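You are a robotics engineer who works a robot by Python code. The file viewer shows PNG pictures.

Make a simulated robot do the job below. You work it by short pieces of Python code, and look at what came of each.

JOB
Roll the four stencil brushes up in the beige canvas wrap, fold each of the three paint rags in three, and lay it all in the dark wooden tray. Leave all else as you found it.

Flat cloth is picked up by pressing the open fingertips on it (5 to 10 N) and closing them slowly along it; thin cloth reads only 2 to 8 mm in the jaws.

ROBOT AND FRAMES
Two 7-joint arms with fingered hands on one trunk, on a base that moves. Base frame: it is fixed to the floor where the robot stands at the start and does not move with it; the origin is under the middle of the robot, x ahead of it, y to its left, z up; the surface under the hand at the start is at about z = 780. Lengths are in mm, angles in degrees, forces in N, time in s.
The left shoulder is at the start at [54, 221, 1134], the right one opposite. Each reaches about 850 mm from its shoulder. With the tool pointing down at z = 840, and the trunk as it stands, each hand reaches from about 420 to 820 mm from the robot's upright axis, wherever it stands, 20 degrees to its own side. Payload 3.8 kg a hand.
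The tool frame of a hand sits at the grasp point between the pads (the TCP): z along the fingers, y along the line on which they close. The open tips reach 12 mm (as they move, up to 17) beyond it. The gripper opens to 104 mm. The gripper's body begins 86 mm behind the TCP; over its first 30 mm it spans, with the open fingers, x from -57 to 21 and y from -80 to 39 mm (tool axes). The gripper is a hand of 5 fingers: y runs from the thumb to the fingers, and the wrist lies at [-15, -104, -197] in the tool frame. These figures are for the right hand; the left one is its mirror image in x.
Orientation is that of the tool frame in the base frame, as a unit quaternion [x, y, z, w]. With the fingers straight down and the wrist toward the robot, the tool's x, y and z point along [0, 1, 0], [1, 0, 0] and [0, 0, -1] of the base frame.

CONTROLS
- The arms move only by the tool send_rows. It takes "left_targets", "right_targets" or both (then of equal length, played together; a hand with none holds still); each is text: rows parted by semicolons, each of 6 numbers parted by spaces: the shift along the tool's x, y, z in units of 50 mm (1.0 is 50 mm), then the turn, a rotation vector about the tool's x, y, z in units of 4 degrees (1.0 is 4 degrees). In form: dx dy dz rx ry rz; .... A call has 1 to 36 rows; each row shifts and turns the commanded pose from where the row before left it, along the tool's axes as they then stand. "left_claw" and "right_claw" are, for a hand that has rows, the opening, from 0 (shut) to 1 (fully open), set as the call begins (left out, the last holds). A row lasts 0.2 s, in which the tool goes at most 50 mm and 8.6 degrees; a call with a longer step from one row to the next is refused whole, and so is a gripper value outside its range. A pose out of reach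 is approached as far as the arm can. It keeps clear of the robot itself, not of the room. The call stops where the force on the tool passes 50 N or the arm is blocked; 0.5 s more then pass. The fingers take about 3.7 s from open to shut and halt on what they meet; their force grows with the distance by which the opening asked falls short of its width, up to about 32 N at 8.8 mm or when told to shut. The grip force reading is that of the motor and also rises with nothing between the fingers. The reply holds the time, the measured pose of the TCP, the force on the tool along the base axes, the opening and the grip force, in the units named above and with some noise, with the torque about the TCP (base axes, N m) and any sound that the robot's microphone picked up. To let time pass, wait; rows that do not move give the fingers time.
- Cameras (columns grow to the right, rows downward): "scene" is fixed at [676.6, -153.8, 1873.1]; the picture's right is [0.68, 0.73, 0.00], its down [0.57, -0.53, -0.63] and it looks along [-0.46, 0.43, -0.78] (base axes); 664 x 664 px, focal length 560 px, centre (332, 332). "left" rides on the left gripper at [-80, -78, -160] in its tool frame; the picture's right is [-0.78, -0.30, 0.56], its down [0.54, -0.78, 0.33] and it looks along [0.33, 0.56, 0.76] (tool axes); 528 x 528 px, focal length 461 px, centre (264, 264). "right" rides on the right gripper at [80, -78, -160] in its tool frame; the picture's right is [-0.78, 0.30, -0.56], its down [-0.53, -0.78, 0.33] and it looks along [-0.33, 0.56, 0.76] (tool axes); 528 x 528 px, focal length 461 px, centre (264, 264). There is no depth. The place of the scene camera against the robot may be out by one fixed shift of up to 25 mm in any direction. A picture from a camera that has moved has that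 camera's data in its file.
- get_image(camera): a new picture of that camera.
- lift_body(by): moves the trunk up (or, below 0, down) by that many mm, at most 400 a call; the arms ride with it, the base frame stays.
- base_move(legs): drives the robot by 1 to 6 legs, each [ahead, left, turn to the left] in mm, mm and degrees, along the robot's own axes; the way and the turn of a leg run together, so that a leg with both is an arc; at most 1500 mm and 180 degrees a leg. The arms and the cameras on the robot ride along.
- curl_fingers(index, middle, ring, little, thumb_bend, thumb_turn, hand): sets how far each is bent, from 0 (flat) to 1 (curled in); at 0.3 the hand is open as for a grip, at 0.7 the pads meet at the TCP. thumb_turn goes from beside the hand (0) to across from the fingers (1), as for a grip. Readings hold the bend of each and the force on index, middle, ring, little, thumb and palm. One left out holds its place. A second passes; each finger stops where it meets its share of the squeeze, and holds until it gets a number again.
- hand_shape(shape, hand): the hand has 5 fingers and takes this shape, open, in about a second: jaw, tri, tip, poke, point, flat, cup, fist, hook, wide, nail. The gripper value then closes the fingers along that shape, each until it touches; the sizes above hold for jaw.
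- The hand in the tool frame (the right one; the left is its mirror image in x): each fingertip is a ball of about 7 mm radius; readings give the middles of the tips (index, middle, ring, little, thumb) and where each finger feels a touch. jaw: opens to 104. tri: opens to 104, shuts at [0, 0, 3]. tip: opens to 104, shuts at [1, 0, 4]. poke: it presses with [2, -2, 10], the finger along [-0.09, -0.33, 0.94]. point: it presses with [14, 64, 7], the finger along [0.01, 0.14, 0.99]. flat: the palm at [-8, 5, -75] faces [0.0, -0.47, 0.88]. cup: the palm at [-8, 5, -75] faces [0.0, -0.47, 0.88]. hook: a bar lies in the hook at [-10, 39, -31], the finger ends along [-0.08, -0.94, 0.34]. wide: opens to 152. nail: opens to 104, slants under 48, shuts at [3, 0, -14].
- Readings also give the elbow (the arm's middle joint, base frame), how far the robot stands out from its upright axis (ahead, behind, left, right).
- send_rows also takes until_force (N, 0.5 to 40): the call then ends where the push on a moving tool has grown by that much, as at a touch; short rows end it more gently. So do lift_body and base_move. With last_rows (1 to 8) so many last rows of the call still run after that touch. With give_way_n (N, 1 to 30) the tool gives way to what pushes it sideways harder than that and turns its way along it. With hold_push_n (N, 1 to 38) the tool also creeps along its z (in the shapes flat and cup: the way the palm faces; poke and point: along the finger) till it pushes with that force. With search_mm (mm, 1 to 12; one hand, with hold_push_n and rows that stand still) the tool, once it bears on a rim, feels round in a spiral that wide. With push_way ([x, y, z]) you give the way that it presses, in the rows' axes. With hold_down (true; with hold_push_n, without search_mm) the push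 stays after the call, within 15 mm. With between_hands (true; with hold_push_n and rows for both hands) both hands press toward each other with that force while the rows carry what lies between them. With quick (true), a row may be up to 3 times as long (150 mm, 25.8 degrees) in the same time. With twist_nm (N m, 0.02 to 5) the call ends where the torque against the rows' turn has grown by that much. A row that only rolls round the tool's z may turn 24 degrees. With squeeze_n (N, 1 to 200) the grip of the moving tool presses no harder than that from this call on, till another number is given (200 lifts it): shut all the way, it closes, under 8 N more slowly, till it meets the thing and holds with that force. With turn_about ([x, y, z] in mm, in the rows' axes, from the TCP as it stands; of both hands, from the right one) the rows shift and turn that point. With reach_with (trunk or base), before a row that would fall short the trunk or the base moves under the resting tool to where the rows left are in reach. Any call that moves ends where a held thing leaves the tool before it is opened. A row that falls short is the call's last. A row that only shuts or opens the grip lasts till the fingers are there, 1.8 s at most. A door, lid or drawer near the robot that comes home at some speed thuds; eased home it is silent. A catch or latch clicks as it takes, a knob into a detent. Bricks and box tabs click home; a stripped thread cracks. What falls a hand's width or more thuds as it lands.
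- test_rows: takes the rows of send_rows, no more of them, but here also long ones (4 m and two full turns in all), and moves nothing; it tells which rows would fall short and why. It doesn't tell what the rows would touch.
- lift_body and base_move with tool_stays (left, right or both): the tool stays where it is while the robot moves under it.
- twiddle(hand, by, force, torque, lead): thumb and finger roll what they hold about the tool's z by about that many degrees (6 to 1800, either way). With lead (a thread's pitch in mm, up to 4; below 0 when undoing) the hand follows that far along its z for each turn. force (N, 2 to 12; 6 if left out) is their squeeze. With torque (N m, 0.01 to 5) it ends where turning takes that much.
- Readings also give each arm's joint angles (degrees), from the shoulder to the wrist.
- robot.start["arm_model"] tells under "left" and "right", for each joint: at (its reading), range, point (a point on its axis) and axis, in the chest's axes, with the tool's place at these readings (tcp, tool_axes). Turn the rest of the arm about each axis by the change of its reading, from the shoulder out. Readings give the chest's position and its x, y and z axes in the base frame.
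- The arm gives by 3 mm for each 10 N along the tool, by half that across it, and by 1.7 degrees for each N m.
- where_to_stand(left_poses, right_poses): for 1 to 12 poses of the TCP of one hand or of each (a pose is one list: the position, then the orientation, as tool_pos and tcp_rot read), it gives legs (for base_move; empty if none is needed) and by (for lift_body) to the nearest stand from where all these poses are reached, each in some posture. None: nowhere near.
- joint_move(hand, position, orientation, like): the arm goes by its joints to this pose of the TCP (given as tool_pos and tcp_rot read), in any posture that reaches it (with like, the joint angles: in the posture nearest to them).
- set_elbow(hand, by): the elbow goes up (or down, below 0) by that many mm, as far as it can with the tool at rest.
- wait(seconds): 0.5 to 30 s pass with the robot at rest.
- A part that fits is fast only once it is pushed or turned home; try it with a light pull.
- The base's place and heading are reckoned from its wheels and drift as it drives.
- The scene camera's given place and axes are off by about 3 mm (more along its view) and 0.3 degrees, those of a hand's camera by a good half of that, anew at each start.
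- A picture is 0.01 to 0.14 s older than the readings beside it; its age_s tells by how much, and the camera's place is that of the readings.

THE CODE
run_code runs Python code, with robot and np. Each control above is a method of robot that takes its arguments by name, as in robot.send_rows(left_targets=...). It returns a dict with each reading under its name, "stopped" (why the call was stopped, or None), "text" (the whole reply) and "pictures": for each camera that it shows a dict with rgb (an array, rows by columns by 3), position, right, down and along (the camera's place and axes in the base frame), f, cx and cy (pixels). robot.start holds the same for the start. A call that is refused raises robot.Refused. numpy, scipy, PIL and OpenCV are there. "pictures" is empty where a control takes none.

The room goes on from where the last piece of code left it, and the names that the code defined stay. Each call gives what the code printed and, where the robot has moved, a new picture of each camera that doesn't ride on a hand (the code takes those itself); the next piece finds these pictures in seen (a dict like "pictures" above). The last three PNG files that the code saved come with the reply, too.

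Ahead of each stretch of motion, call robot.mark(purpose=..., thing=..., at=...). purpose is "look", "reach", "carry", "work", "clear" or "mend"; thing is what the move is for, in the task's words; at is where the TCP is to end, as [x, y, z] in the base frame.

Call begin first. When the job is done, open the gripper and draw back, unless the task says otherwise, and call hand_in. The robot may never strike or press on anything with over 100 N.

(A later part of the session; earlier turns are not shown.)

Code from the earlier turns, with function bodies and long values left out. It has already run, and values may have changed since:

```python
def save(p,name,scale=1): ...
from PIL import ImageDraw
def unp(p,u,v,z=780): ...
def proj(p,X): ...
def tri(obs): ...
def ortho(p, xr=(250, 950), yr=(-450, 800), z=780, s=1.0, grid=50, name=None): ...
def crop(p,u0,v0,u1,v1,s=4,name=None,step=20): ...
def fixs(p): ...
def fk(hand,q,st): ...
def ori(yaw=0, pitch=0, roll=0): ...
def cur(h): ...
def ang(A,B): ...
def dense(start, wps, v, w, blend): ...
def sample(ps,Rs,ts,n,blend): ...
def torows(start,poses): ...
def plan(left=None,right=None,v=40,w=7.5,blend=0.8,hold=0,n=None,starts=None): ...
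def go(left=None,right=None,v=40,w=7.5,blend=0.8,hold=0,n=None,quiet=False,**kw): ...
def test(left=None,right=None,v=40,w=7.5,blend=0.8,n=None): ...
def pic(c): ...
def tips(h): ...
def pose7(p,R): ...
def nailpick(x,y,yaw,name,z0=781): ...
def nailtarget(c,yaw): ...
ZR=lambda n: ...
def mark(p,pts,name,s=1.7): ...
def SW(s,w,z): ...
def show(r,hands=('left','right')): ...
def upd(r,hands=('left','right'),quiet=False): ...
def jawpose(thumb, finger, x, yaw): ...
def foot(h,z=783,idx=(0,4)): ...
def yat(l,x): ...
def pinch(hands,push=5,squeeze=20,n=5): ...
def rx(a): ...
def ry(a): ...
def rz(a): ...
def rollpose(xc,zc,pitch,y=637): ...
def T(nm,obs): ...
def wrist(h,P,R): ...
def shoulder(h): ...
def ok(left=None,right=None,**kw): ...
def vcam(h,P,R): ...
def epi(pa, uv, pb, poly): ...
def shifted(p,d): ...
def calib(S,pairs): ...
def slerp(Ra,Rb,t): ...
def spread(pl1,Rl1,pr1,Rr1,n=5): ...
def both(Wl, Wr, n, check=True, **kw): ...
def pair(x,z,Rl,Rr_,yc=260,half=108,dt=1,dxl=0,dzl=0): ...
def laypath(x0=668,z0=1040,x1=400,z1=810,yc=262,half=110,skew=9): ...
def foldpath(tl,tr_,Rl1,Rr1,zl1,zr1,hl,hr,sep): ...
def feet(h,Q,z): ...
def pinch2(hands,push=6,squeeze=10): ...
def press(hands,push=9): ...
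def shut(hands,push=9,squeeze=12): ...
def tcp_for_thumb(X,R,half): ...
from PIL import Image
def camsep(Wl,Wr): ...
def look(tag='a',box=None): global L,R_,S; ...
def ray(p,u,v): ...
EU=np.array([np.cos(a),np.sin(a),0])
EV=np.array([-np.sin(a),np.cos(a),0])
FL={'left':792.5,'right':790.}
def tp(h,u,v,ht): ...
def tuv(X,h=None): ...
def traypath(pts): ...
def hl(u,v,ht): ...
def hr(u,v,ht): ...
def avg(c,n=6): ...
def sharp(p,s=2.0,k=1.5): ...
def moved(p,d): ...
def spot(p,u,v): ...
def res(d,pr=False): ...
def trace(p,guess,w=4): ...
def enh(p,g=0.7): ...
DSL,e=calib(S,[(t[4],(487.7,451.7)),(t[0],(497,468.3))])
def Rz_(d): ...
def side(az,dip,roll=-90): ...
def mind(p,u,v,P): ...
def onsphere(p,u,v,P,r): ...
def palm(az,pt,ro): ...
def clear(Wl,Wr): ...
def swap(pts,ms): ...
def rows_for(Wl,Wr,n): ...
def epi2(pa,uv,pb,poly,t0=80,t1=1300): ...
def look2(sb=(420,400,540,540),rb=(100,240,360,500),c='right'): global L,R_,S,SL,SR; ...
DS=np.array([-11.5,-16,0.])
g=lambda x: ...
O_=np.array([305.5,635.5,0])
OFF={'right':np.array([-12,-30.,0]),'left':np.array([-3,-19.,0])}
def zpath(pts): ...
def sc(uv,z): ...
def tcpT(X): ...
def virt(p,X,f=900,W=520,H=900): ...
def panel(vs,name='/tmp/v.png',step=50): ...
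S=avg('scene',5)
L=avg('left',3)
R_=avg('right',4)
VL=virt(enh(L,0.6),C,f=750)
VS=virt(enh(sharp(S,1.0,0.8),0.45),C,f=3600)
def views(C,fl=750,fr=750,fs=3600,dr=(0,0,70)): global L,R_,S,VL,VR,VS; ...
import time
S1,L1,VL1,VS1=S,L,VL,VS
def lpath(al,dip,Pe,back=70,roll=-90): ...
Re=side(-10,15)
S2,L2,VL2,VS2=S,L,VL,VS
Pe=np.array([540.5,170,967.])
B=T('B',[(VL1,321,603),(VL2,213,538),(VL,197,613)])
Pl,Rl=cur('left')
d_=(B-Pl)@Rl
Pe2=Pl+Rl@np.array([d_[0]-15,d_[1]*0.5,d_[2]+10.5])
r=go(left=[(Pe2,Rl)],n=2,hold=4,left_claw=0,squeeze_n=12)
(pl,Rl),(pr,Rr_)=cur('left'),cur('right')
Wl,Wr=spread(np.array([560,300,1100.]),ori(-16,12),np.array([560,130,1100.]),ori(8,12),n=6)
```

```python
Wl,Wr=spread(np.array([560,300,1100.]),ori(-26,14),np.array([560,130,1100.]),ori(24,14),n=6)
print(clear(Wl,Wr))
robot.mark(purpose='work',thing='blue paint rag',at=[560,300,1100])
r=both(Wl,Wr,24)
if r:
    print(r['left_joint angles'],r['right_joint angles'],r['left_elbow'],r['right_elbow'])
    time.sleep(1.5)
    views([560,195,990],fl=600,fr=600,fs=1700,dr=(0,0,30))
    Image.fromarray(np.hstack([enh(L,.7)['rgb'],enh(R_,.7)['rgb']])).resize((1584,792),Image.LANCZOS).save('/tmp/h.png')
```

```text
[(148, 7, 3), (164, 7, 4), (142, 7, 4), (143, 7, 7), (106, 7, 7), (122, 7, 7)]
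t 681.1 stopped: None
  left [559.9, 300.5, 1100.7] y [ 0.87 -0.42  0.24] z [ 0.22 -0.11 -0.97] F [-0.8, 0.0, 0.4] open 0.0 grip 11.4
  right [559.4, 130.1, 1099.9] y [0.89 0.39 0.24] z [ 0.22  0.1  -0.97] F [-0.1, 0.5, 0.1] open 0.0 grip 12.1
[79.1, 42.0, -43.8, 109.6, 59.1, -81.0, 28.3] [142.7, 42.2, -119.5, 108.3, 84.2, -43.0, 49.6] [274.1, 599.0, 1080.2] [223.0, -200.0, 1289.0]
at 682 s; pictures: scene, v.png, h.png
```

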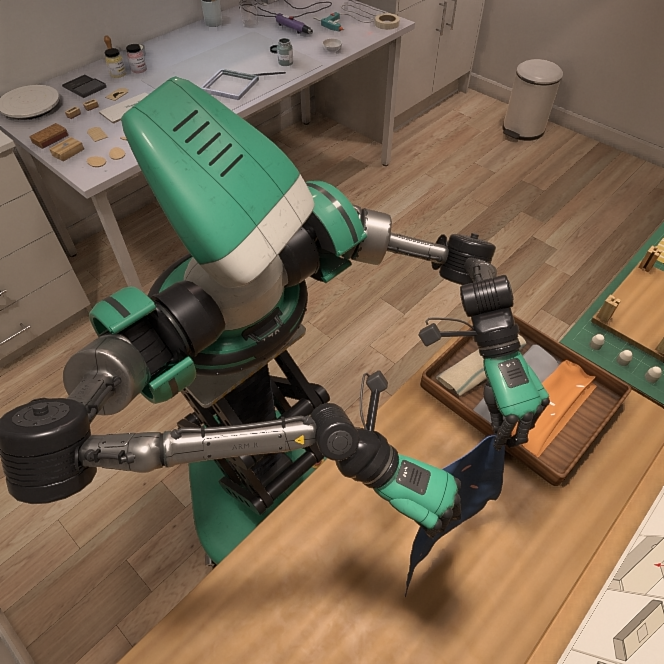

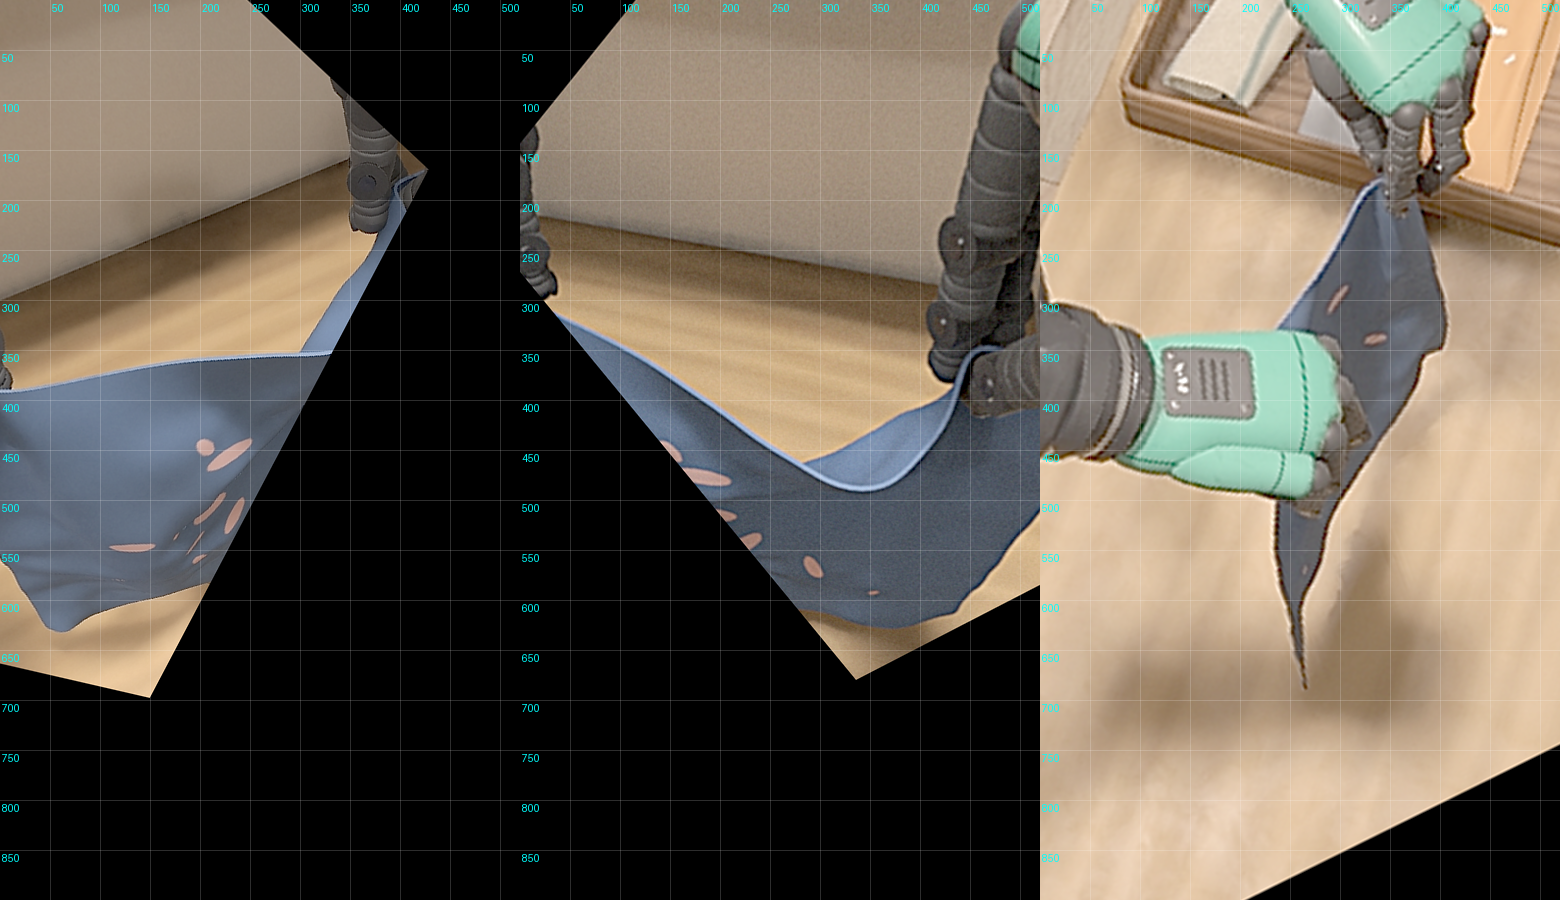

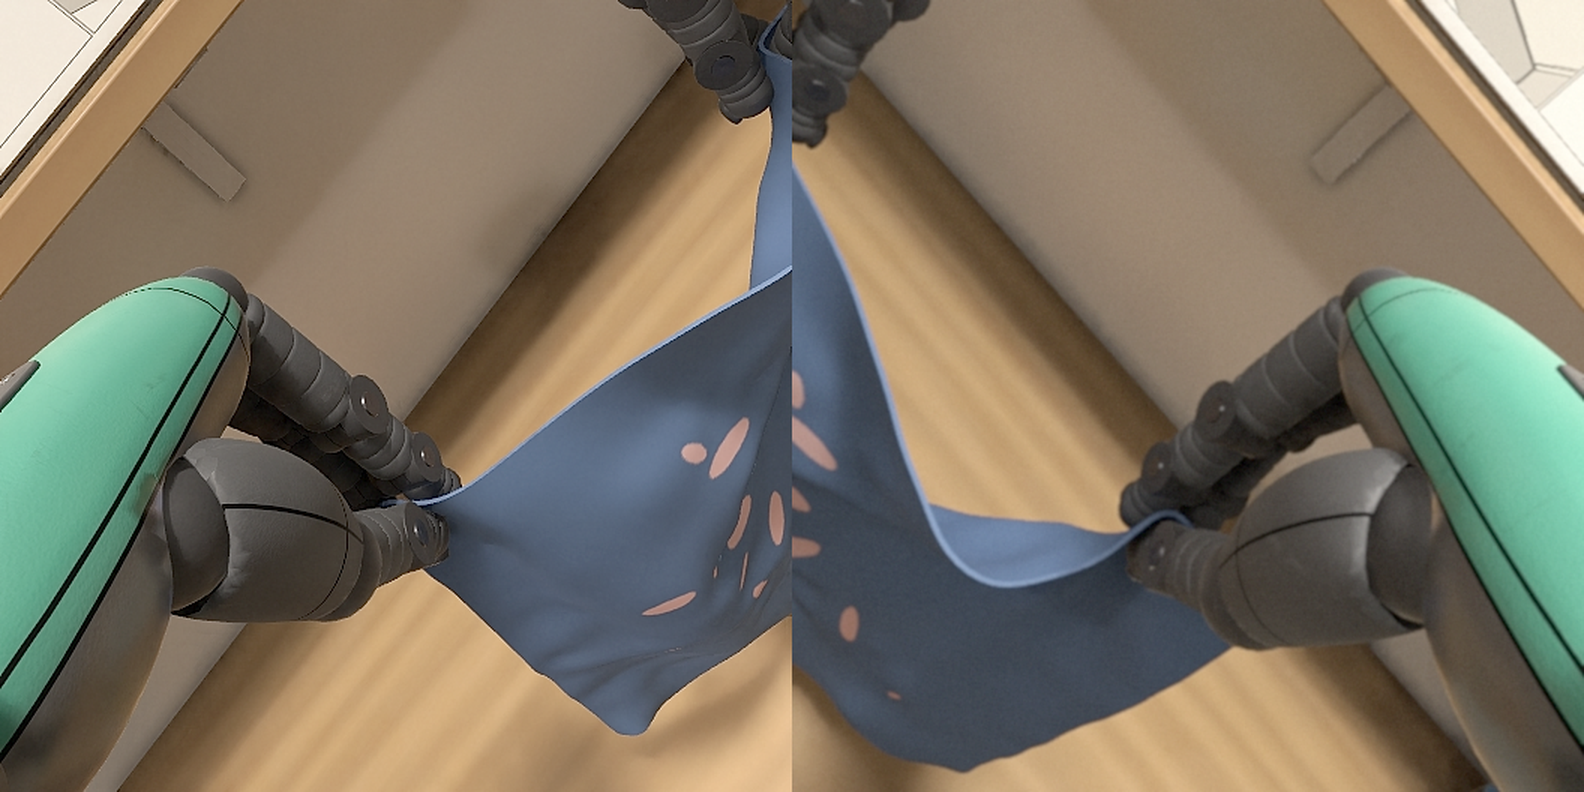

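```python
# top edge in right cam (h.png px) and left cam
er=[(1170,513),(1140,530),(1100,558),(1050,580),(1000,584),(965,570),(940,535),(915,465),(885,370),(850,275),(800,175)]
el=[(430,502),(462,490),(500,465),(550,425),(600,385),(680,335),(740,300),(790,270)]
erp=[((u-792)/1.5,v/1.5) for u,v in er]; elp=[(u/1.5,v/1.5) for u,v in el]
for uv in elp: print(uv,epi2(L,uv,R_,erp,120,330))
print(tips('left')[[0,1,4]],tips('right')[[0,1,4]])
```

```text
(286.6666666666667, 334.6666666666667) (array([ 591.,  295., 1070.]), np.float64(39.8))
(308.0, 326.6666666666667) (array([ 574.,  285., 1078.]), np.float64(28.3))
(333.3333333333333, 310.0) (array([ 557.,  272., 1091.]), np.float64(19.3))
(366.6666666666667, 283.3333333333333) (array([ 538.,  257., 1107.]), np.float64(10.5))
(400.0, 256.6666666666667) (array([ 523.,  246., 1119.]), np.float64(1.6))
(453.3333333333333, 223.33333333333334) (array([ 523.,  224., 1110.]), np.float64(0.5))
(493.3333333333333, 200.0) (array([ 519.,  209., 1105.]), np.float64(0.3))
(526.6666666666666, 180.0) (array([589., 134., 997.]), np.float64(0.1))
[[ 561.6  290.  1096.9]
 [ 564.8  307.9 1096.9]
 [ 557.2  301.8 1096.8]] [[ 558.2  139.3 1095.8]
 [ 562.9  125.  1095.7]
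 [ 553.5  128.1 1093.9]]
at 682 s; pictures: none, as the robot has not moved
```

```python
Wl=[(np.array([560,313,1100.]),ori(-18,14),1)]; Wr=[(np.array([560,117,1100.]),ori(14,14),1)]
print(clear(Wl,Wr))
r=both(Wl,Wr,5)
time.sleep(1.0)
views([560,195,990],fl=600,fr=600,fs=1700,dr=(0,0,30))
Image.fromarray(np.hstack([enh(L,.7)['rgb'],enh(R_,.7)['rgb']])).resize((1584,792),Image.LANCZOS).save('/tmp/h.png')
```

```text
[(105, 7, 7)]
t 683.5 stopped: None
  left [560.8, 312.2, 1099.6] y [ 0.92 -0.3   0.24] z [ 0.22 -0.08 -0.97] F [-0.7, 0.0, 0.5] open 0.0 grip 11.7
  right [561.1, 116.8, 1099.7] y [0.94 0.23 0.25] z [ 0.24  0.06 -0.97] F [-0.1, 0.4, 0.0] open 0.0 grip 11.7
at 684 s; pictures: scene, v.png, h.png
```

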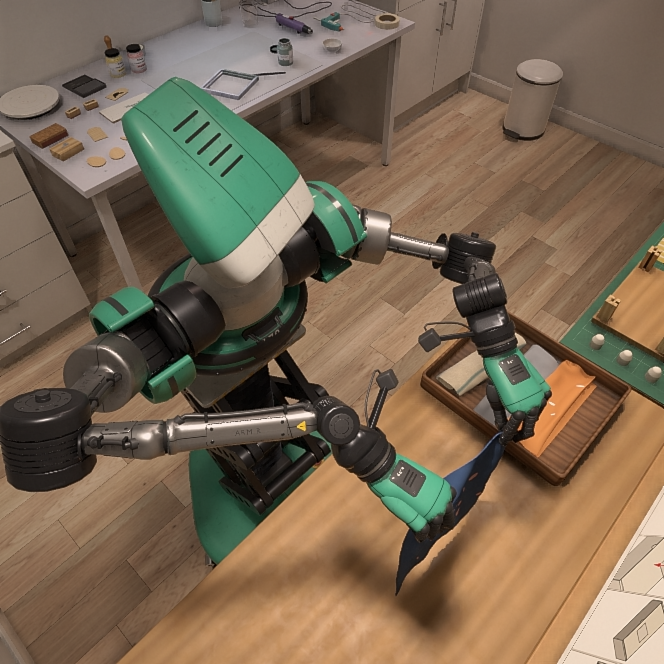

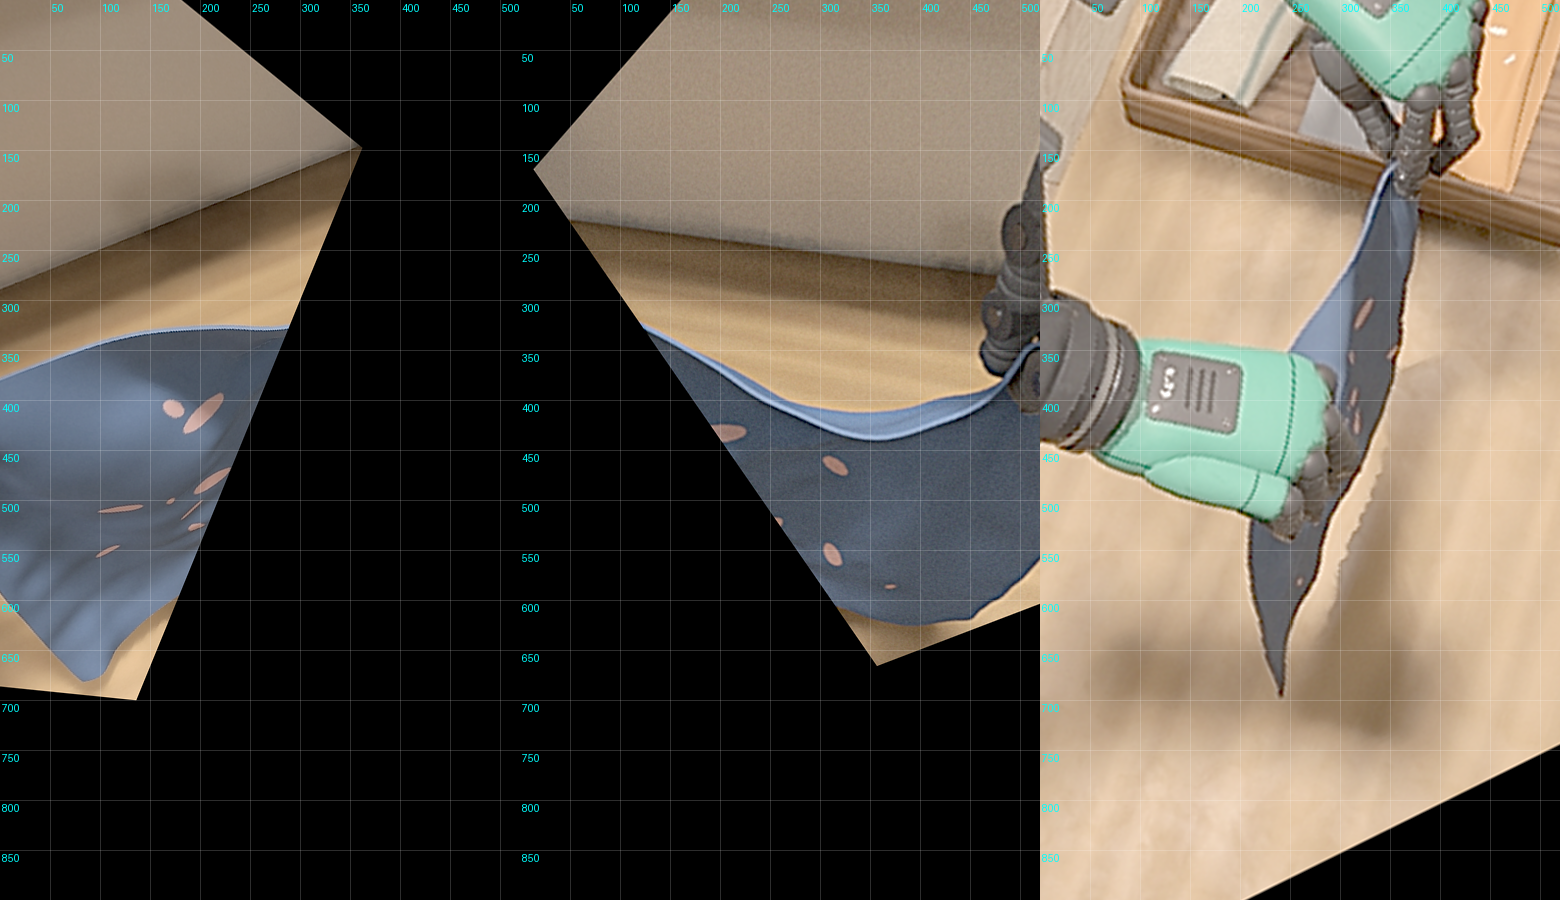

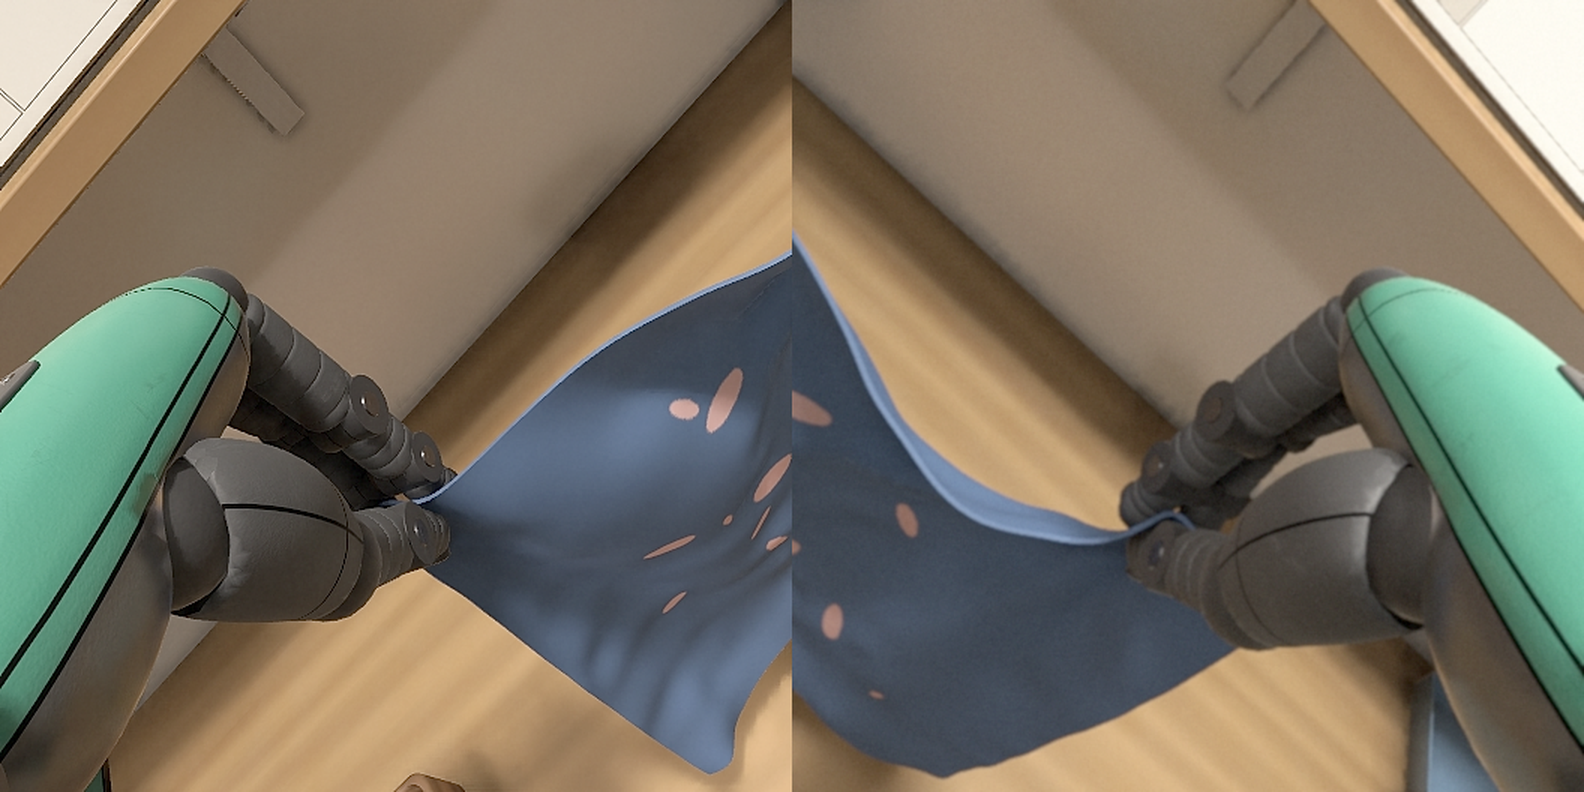

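```python
Wl=[(np.array([560,318,1105.]),ori(-16,12),1)]; Wr=[(np.array([560,110,1105.]),ori(10,12),1)]
print(clear(Wl,Wr))
r=both(Wl,Wr,4)
time.sleep(1.5)
views([560,195,990],fl=600,fr=600,fs=1700,dr=(0,0,30))
Image.fromarray(np.hstack([enh(L,.7)['rgb'],enh(R_,.7)['rgb']])).resize((1584,792),Image.LANCZOS).save('/tmp/h.png')
```

```text
[(102, 7, 7)]
t 685.4 stopped: None
  left [558.8, 318.5, 1105.1] y [ 0.94 -0.27  0.21] z [ 0.21 -0.05 -0.98] F [-0.6, 0.3, 0.4] open 0.0 grip 11.3
  right [559.5, 110.7, 1106.2] y [0.96 0.17 0.2 ] z [ 0.2   0.03 -0.98] F [-0.3, 0.5, 0.4] open 0.0 grip 12.0
at 686 s; pictures: scene, v.png, h.png
```

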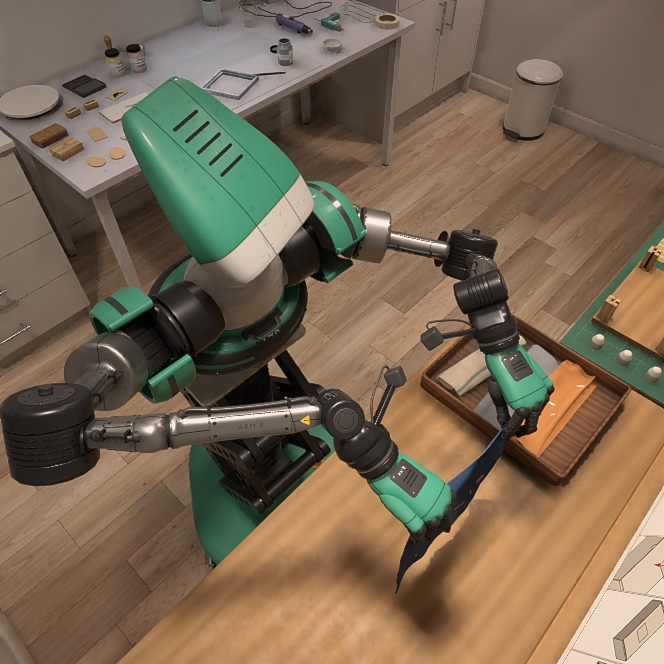

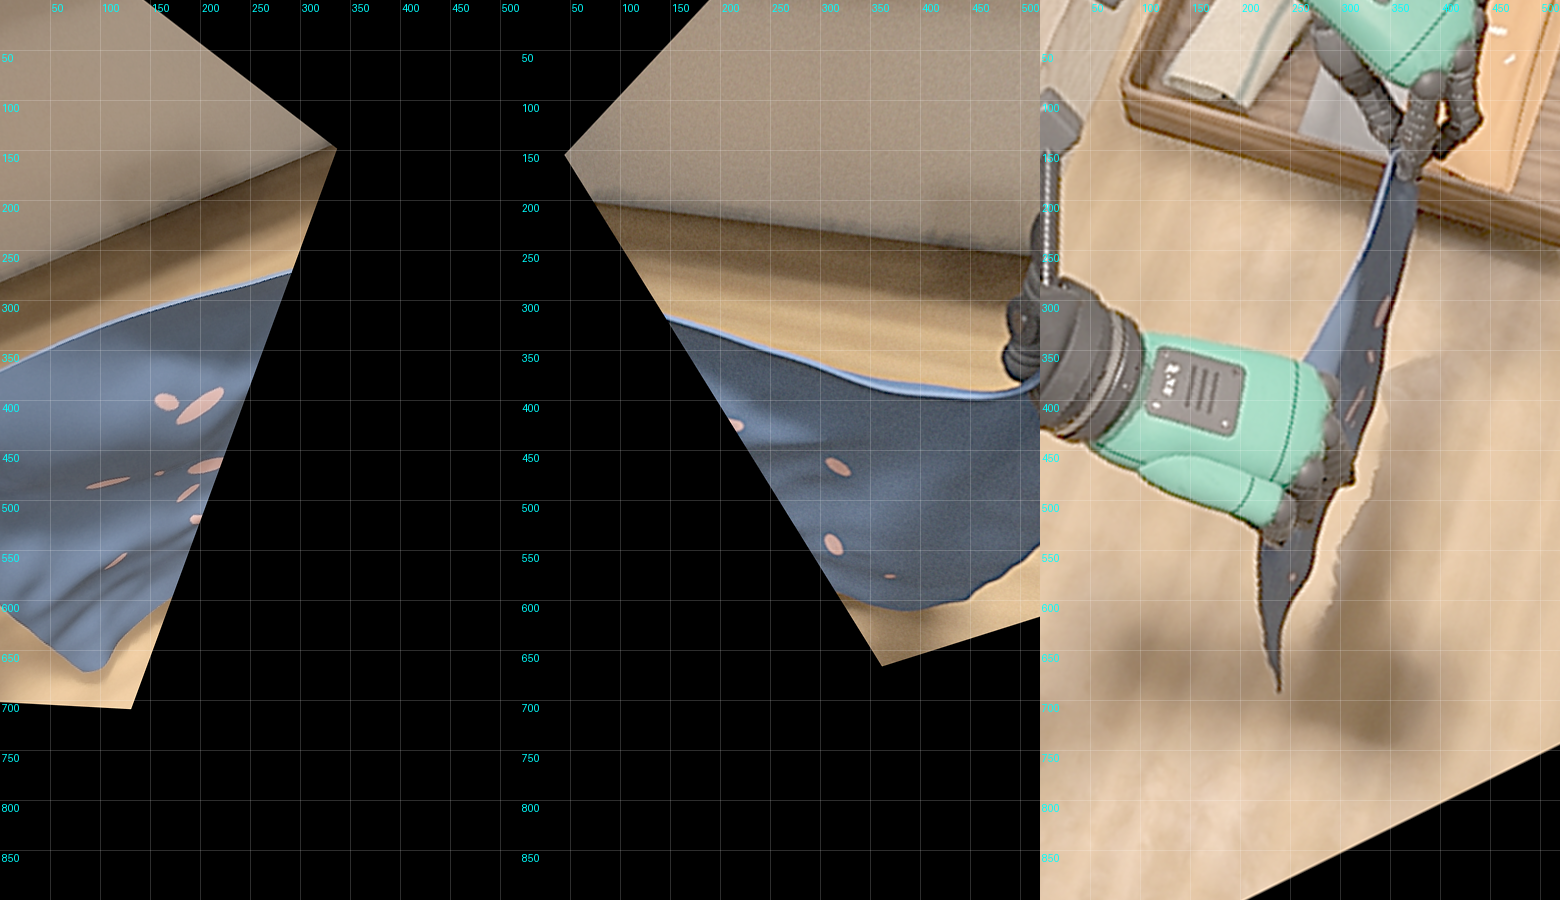

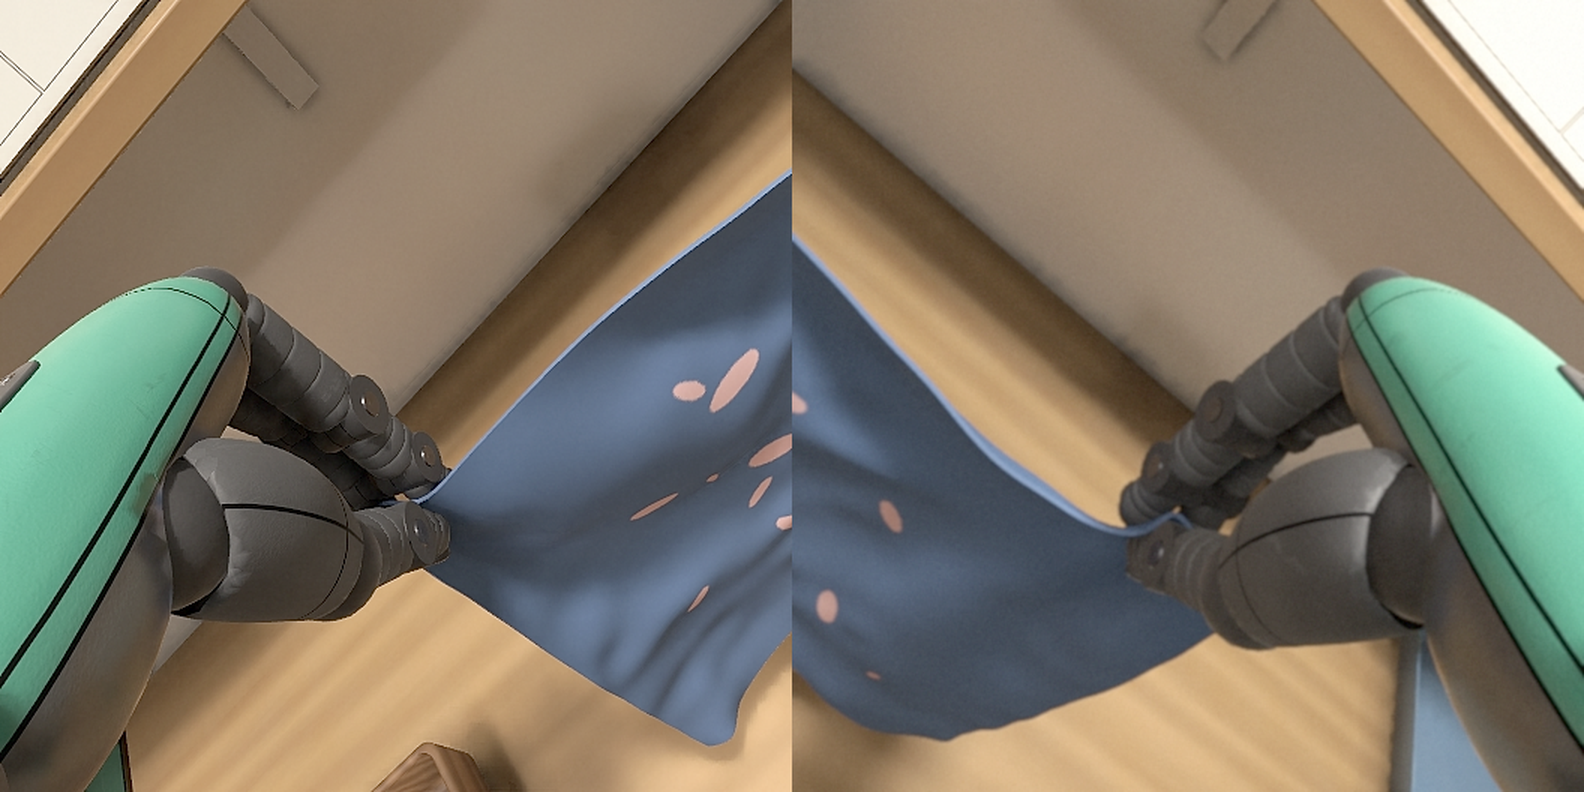

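```python
def onx(p,u,v,x):
    d=ray(p,u,v); o=np.array(p['position']); return (o+d*(x-o[0])/d[0]).round()
for x in (550,557,565):
    print(x,'R edge',[onx(R_,(u-792)/1.5,v/1.5,x).tolist() for u,v in [(1215,635),(1100,700),(1000,730),(948,740),(870,728),(810,690)]])
    print(x,'L edge',[onx(L,u/1.5,v/1.5,x).tolist() for u,v in [(430,575),(560,665),(660,725),(712,745),(740,705),(790,635)]])
# scene calibration on left index tip, then corners
print(proj(shifted(VS,DSL),tips('left')[[0,1,4]]).round())
print(T('C',[(L,712/1.5,745/1.5),(shifted(VS,DSL),313,483)]))
print(T('D',[(R_,(948-792)/1.5,740/1.5),(shifted(VS,DS),238,692)]))
for z in (840,850,860,870): print(z,unp(shifted(VS,DS),238,692,z).round(),unp(shifted(VS,DSL),313,483,z).round())
VS3=virt(enh(sharp(S,1.0,0.8),0.45),[555,120,1000],f=4000,W=900,H=900); crop(VS3,0,0,900,900,s=1,step=50,name='/tmp/c1.png')
```

```text
550 R edge [[550.0, 79.0, 1090.0], [550.0, 72.0, 1017.0], [550.0, 76.0, 942.0], [550.0, 82.0, 897.0], [550.0, 107.0, 850.0], [550.0, 142.0, 848.0]]
550 L edge [[550.0, 324.0, 1095.0], [550.0, 330.0, 1008.0], [550.0, 333.0, 906.0], [550.0, 330.0, 841.0], [550.0, 304.0, 859.0], [550.0, 264.0, 886.0]]
557 R edge [[557.0, 73.0, 1080.0], [557.0, 65.0, 1003.0], [557.0, 70.0, 923.0], [557.0, 76.0, 876.0], [557.0, 103.0, 825.0], [557.0, 140.0, 822.0]]
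557 L edge [[557.0, 327.0, 1086.0], [557.0, 334.0, 994.0], [557.0, 337.0, 886.0], [557.0, 334.0, 817.0], [557.0, 306.0, 836.0], [557.0, 263.0, 865.0]]
565 R edge [[565.0, 66.0, 1069.0], [565.0, 58.0, 986.0], [565.0, 63.0, 901.0], [565.0, 70.0, 850.0], [565.0, 99.0, 796.0], [565.0, 138.0, 794.0]]
565 L edge [[565.0, 331.0, 1076.0], [565.0, 338.0, 978.0], [565.0, 341.0, 863.0], [565.0, 338.0, 790.0], [565.0, 309.0, 810.0], [565.0, 263.0, 841.0]]
[[357. 176.]
 [369. 148.]
 [353. 156.]]
C [572. 321. 702.] [[36.7, -1.3], [34.0, -29.3]]
[571.59349918 321.3098034  701.74866033]
D [569.  74. 852.] [[-0.4, -7.6], [-8.3, 3.0]]
[568.77704112  73.66834844 852.03747253]
840 [572.  80. 840.] [572. 236. 840.]
850 [573.  78. 850.] [573. 232. 850.]
860 [574.  75. 860.] [574. 228. 860.]
870 [575.  73. 870.] [575. 224. 870.]
at 686 s; pictures: c1.png
```

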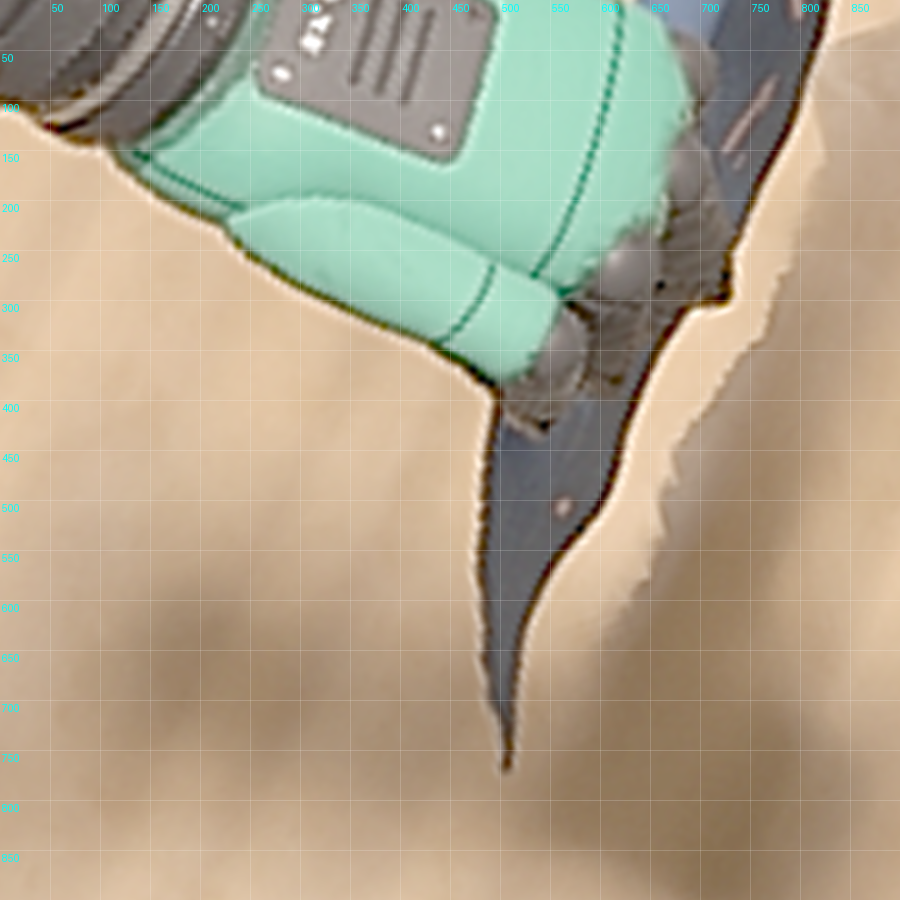

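```python
robot.mark(purpose='carry',thing='blue paint rag',at=[560,635,1105])
r=upd(robot.base_move(legs=[[-4,421,0]]))
print(r['robot x, y, heading'],r['left_elbow'],r['right_elbow'])
time.sleep(2)
look(box=(430,200,664,520))
```

```text
t 689.5 stopped: None
  left [558.2, 738.1, 1105.0] y [ 0.94 -0.28  0.21] z [ 0.2  -0.06 -0.98] F [-0.6, 0.1, 0.2] open 0.0 grip 12.2
  right [556.4, 530.0, 1105.2] y [0.97 0.16 0.2 ] z [ 0.2   0.03 -0.98] F [-0.3, 0.5, 0.0] open 0.0 grip 12.2
[-6.8, 622.3, -1.1] [278.0, 1022.1, 1091.9] [213.0, 236.1, 1306.2]
at 690 s; pictures: scene, s.png, h.png
```

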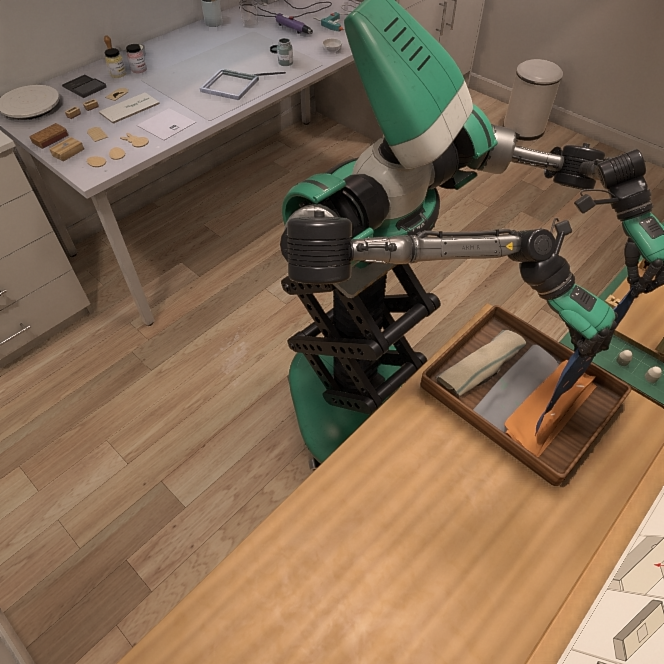

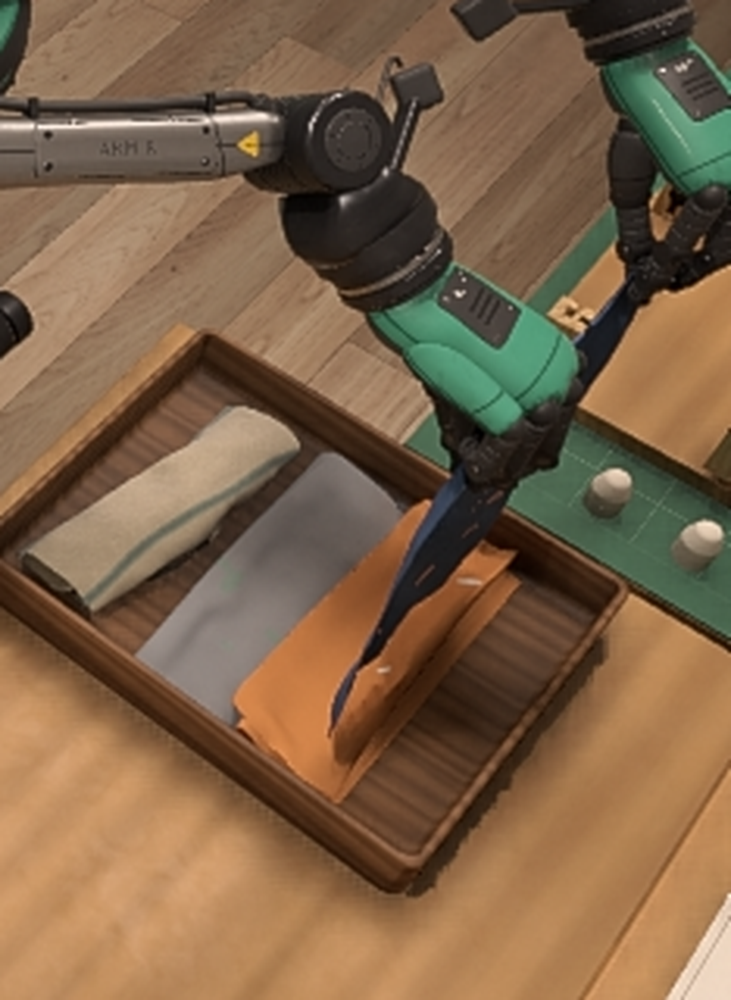

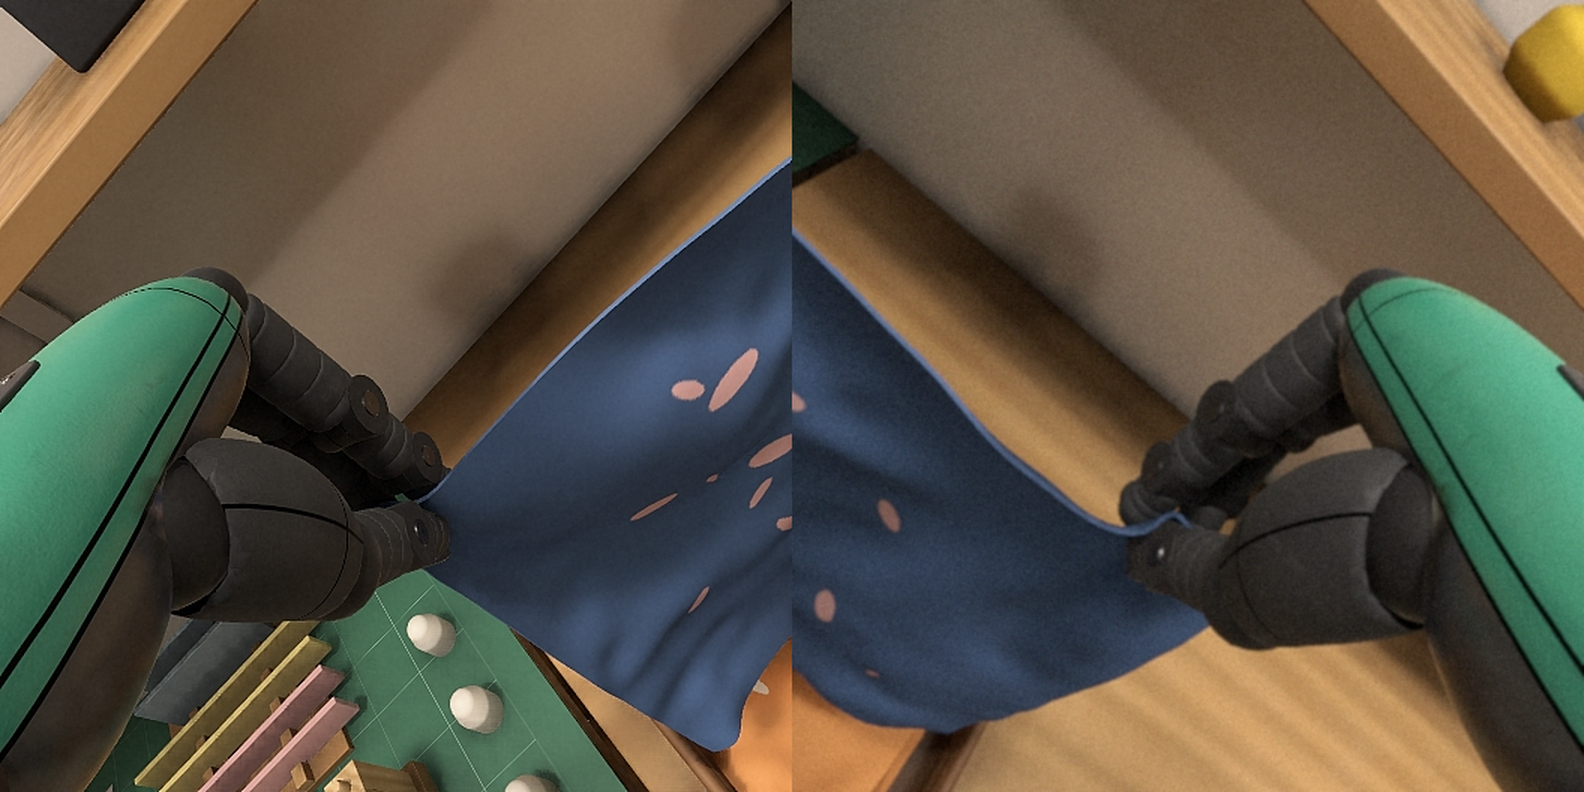

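```python
S=avg('scene',5)
print(tips('left')[[0,1,4]],tips('right')[[0,1,4]])
im=crop(enh(sharp(S,1.0,0.8),0.6),550,250,664,380,s=8,step=10); d=ImageDraw.Draw(im)
for h in ('left','right'):
    for X in tips(h)[[0,1,4]]:
        u,v=proj(S,X-OFF[h]); u=(u-550)*8; v=(v-250)*8; d.ellipse([u-4,v-4,u+4,v+4],outline=(255,0,0))
im.save('/tmp/c1.png')
def drawtray(p,h,im,s,u0=0,v0=0):
    d=ImageDraw.Draw(im)
    off=OFF[h] if h else np.zeros(3); fl=FL[h] if h else 790
    for (a,b,c,e,ht,col) in [(0,345,-141,141,36,(255,0,0)),(0,345,-141,141,0,(0,255,255))]:
        cs=[(a,c),(b,c),(b,e),(a,e),(a,c)]
        for i in range(4):
            for t in np.linspace(0,1,40):
                uu=cs[i][0]*(1-t)+cs[i+1][0]*t; vv=cs[i][1]*(1-t)+cs[i+1][1]*t
                X=O_+uu*EU+vv*EV+off+[0,0,fl+ht]
                if (X-p['position'])@p['along']>20:
                    u,v=proj(p,X); u=(u-u0)*s; v=(v-v0)*s; d.ellipse([u-1,v-1,u+1,v+1],fill=col)
    return im
im=drawtray(S,None,crop(S,410,280,664,500,s=4,step=0),4,410,280); im.save('/tmp/c2.png')
a=drawtray(L,'left',crop(enh(L),0,0,528,528,s=1.5,step=0),1.5); b=drawtray(R_,'right',crop(enh(R_),0,0,528,528,s=1.5,step=0),1.5)
Image.fromarray(np.hstack([a,b])).save('/tmp/h.png')
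print(O_,EU,EV)
```

```text
[[ 561.4  728.1 1100.9]
 [ 561.7  746.2 1101.2]
 [ 555.2  739.  1101.1]] [[ 557.4  539.2 1100.9]
 [ 557.5  522.  1101.6]
 [ 549.9  529.4 1099.5]]
[305.5 635.5   0. ] [0.99904822 0.04361939 0.        ] [-0.04361939  0.99904822  0.        ]
at 690 s; pictures: c1.png, c2.png, h.png
```

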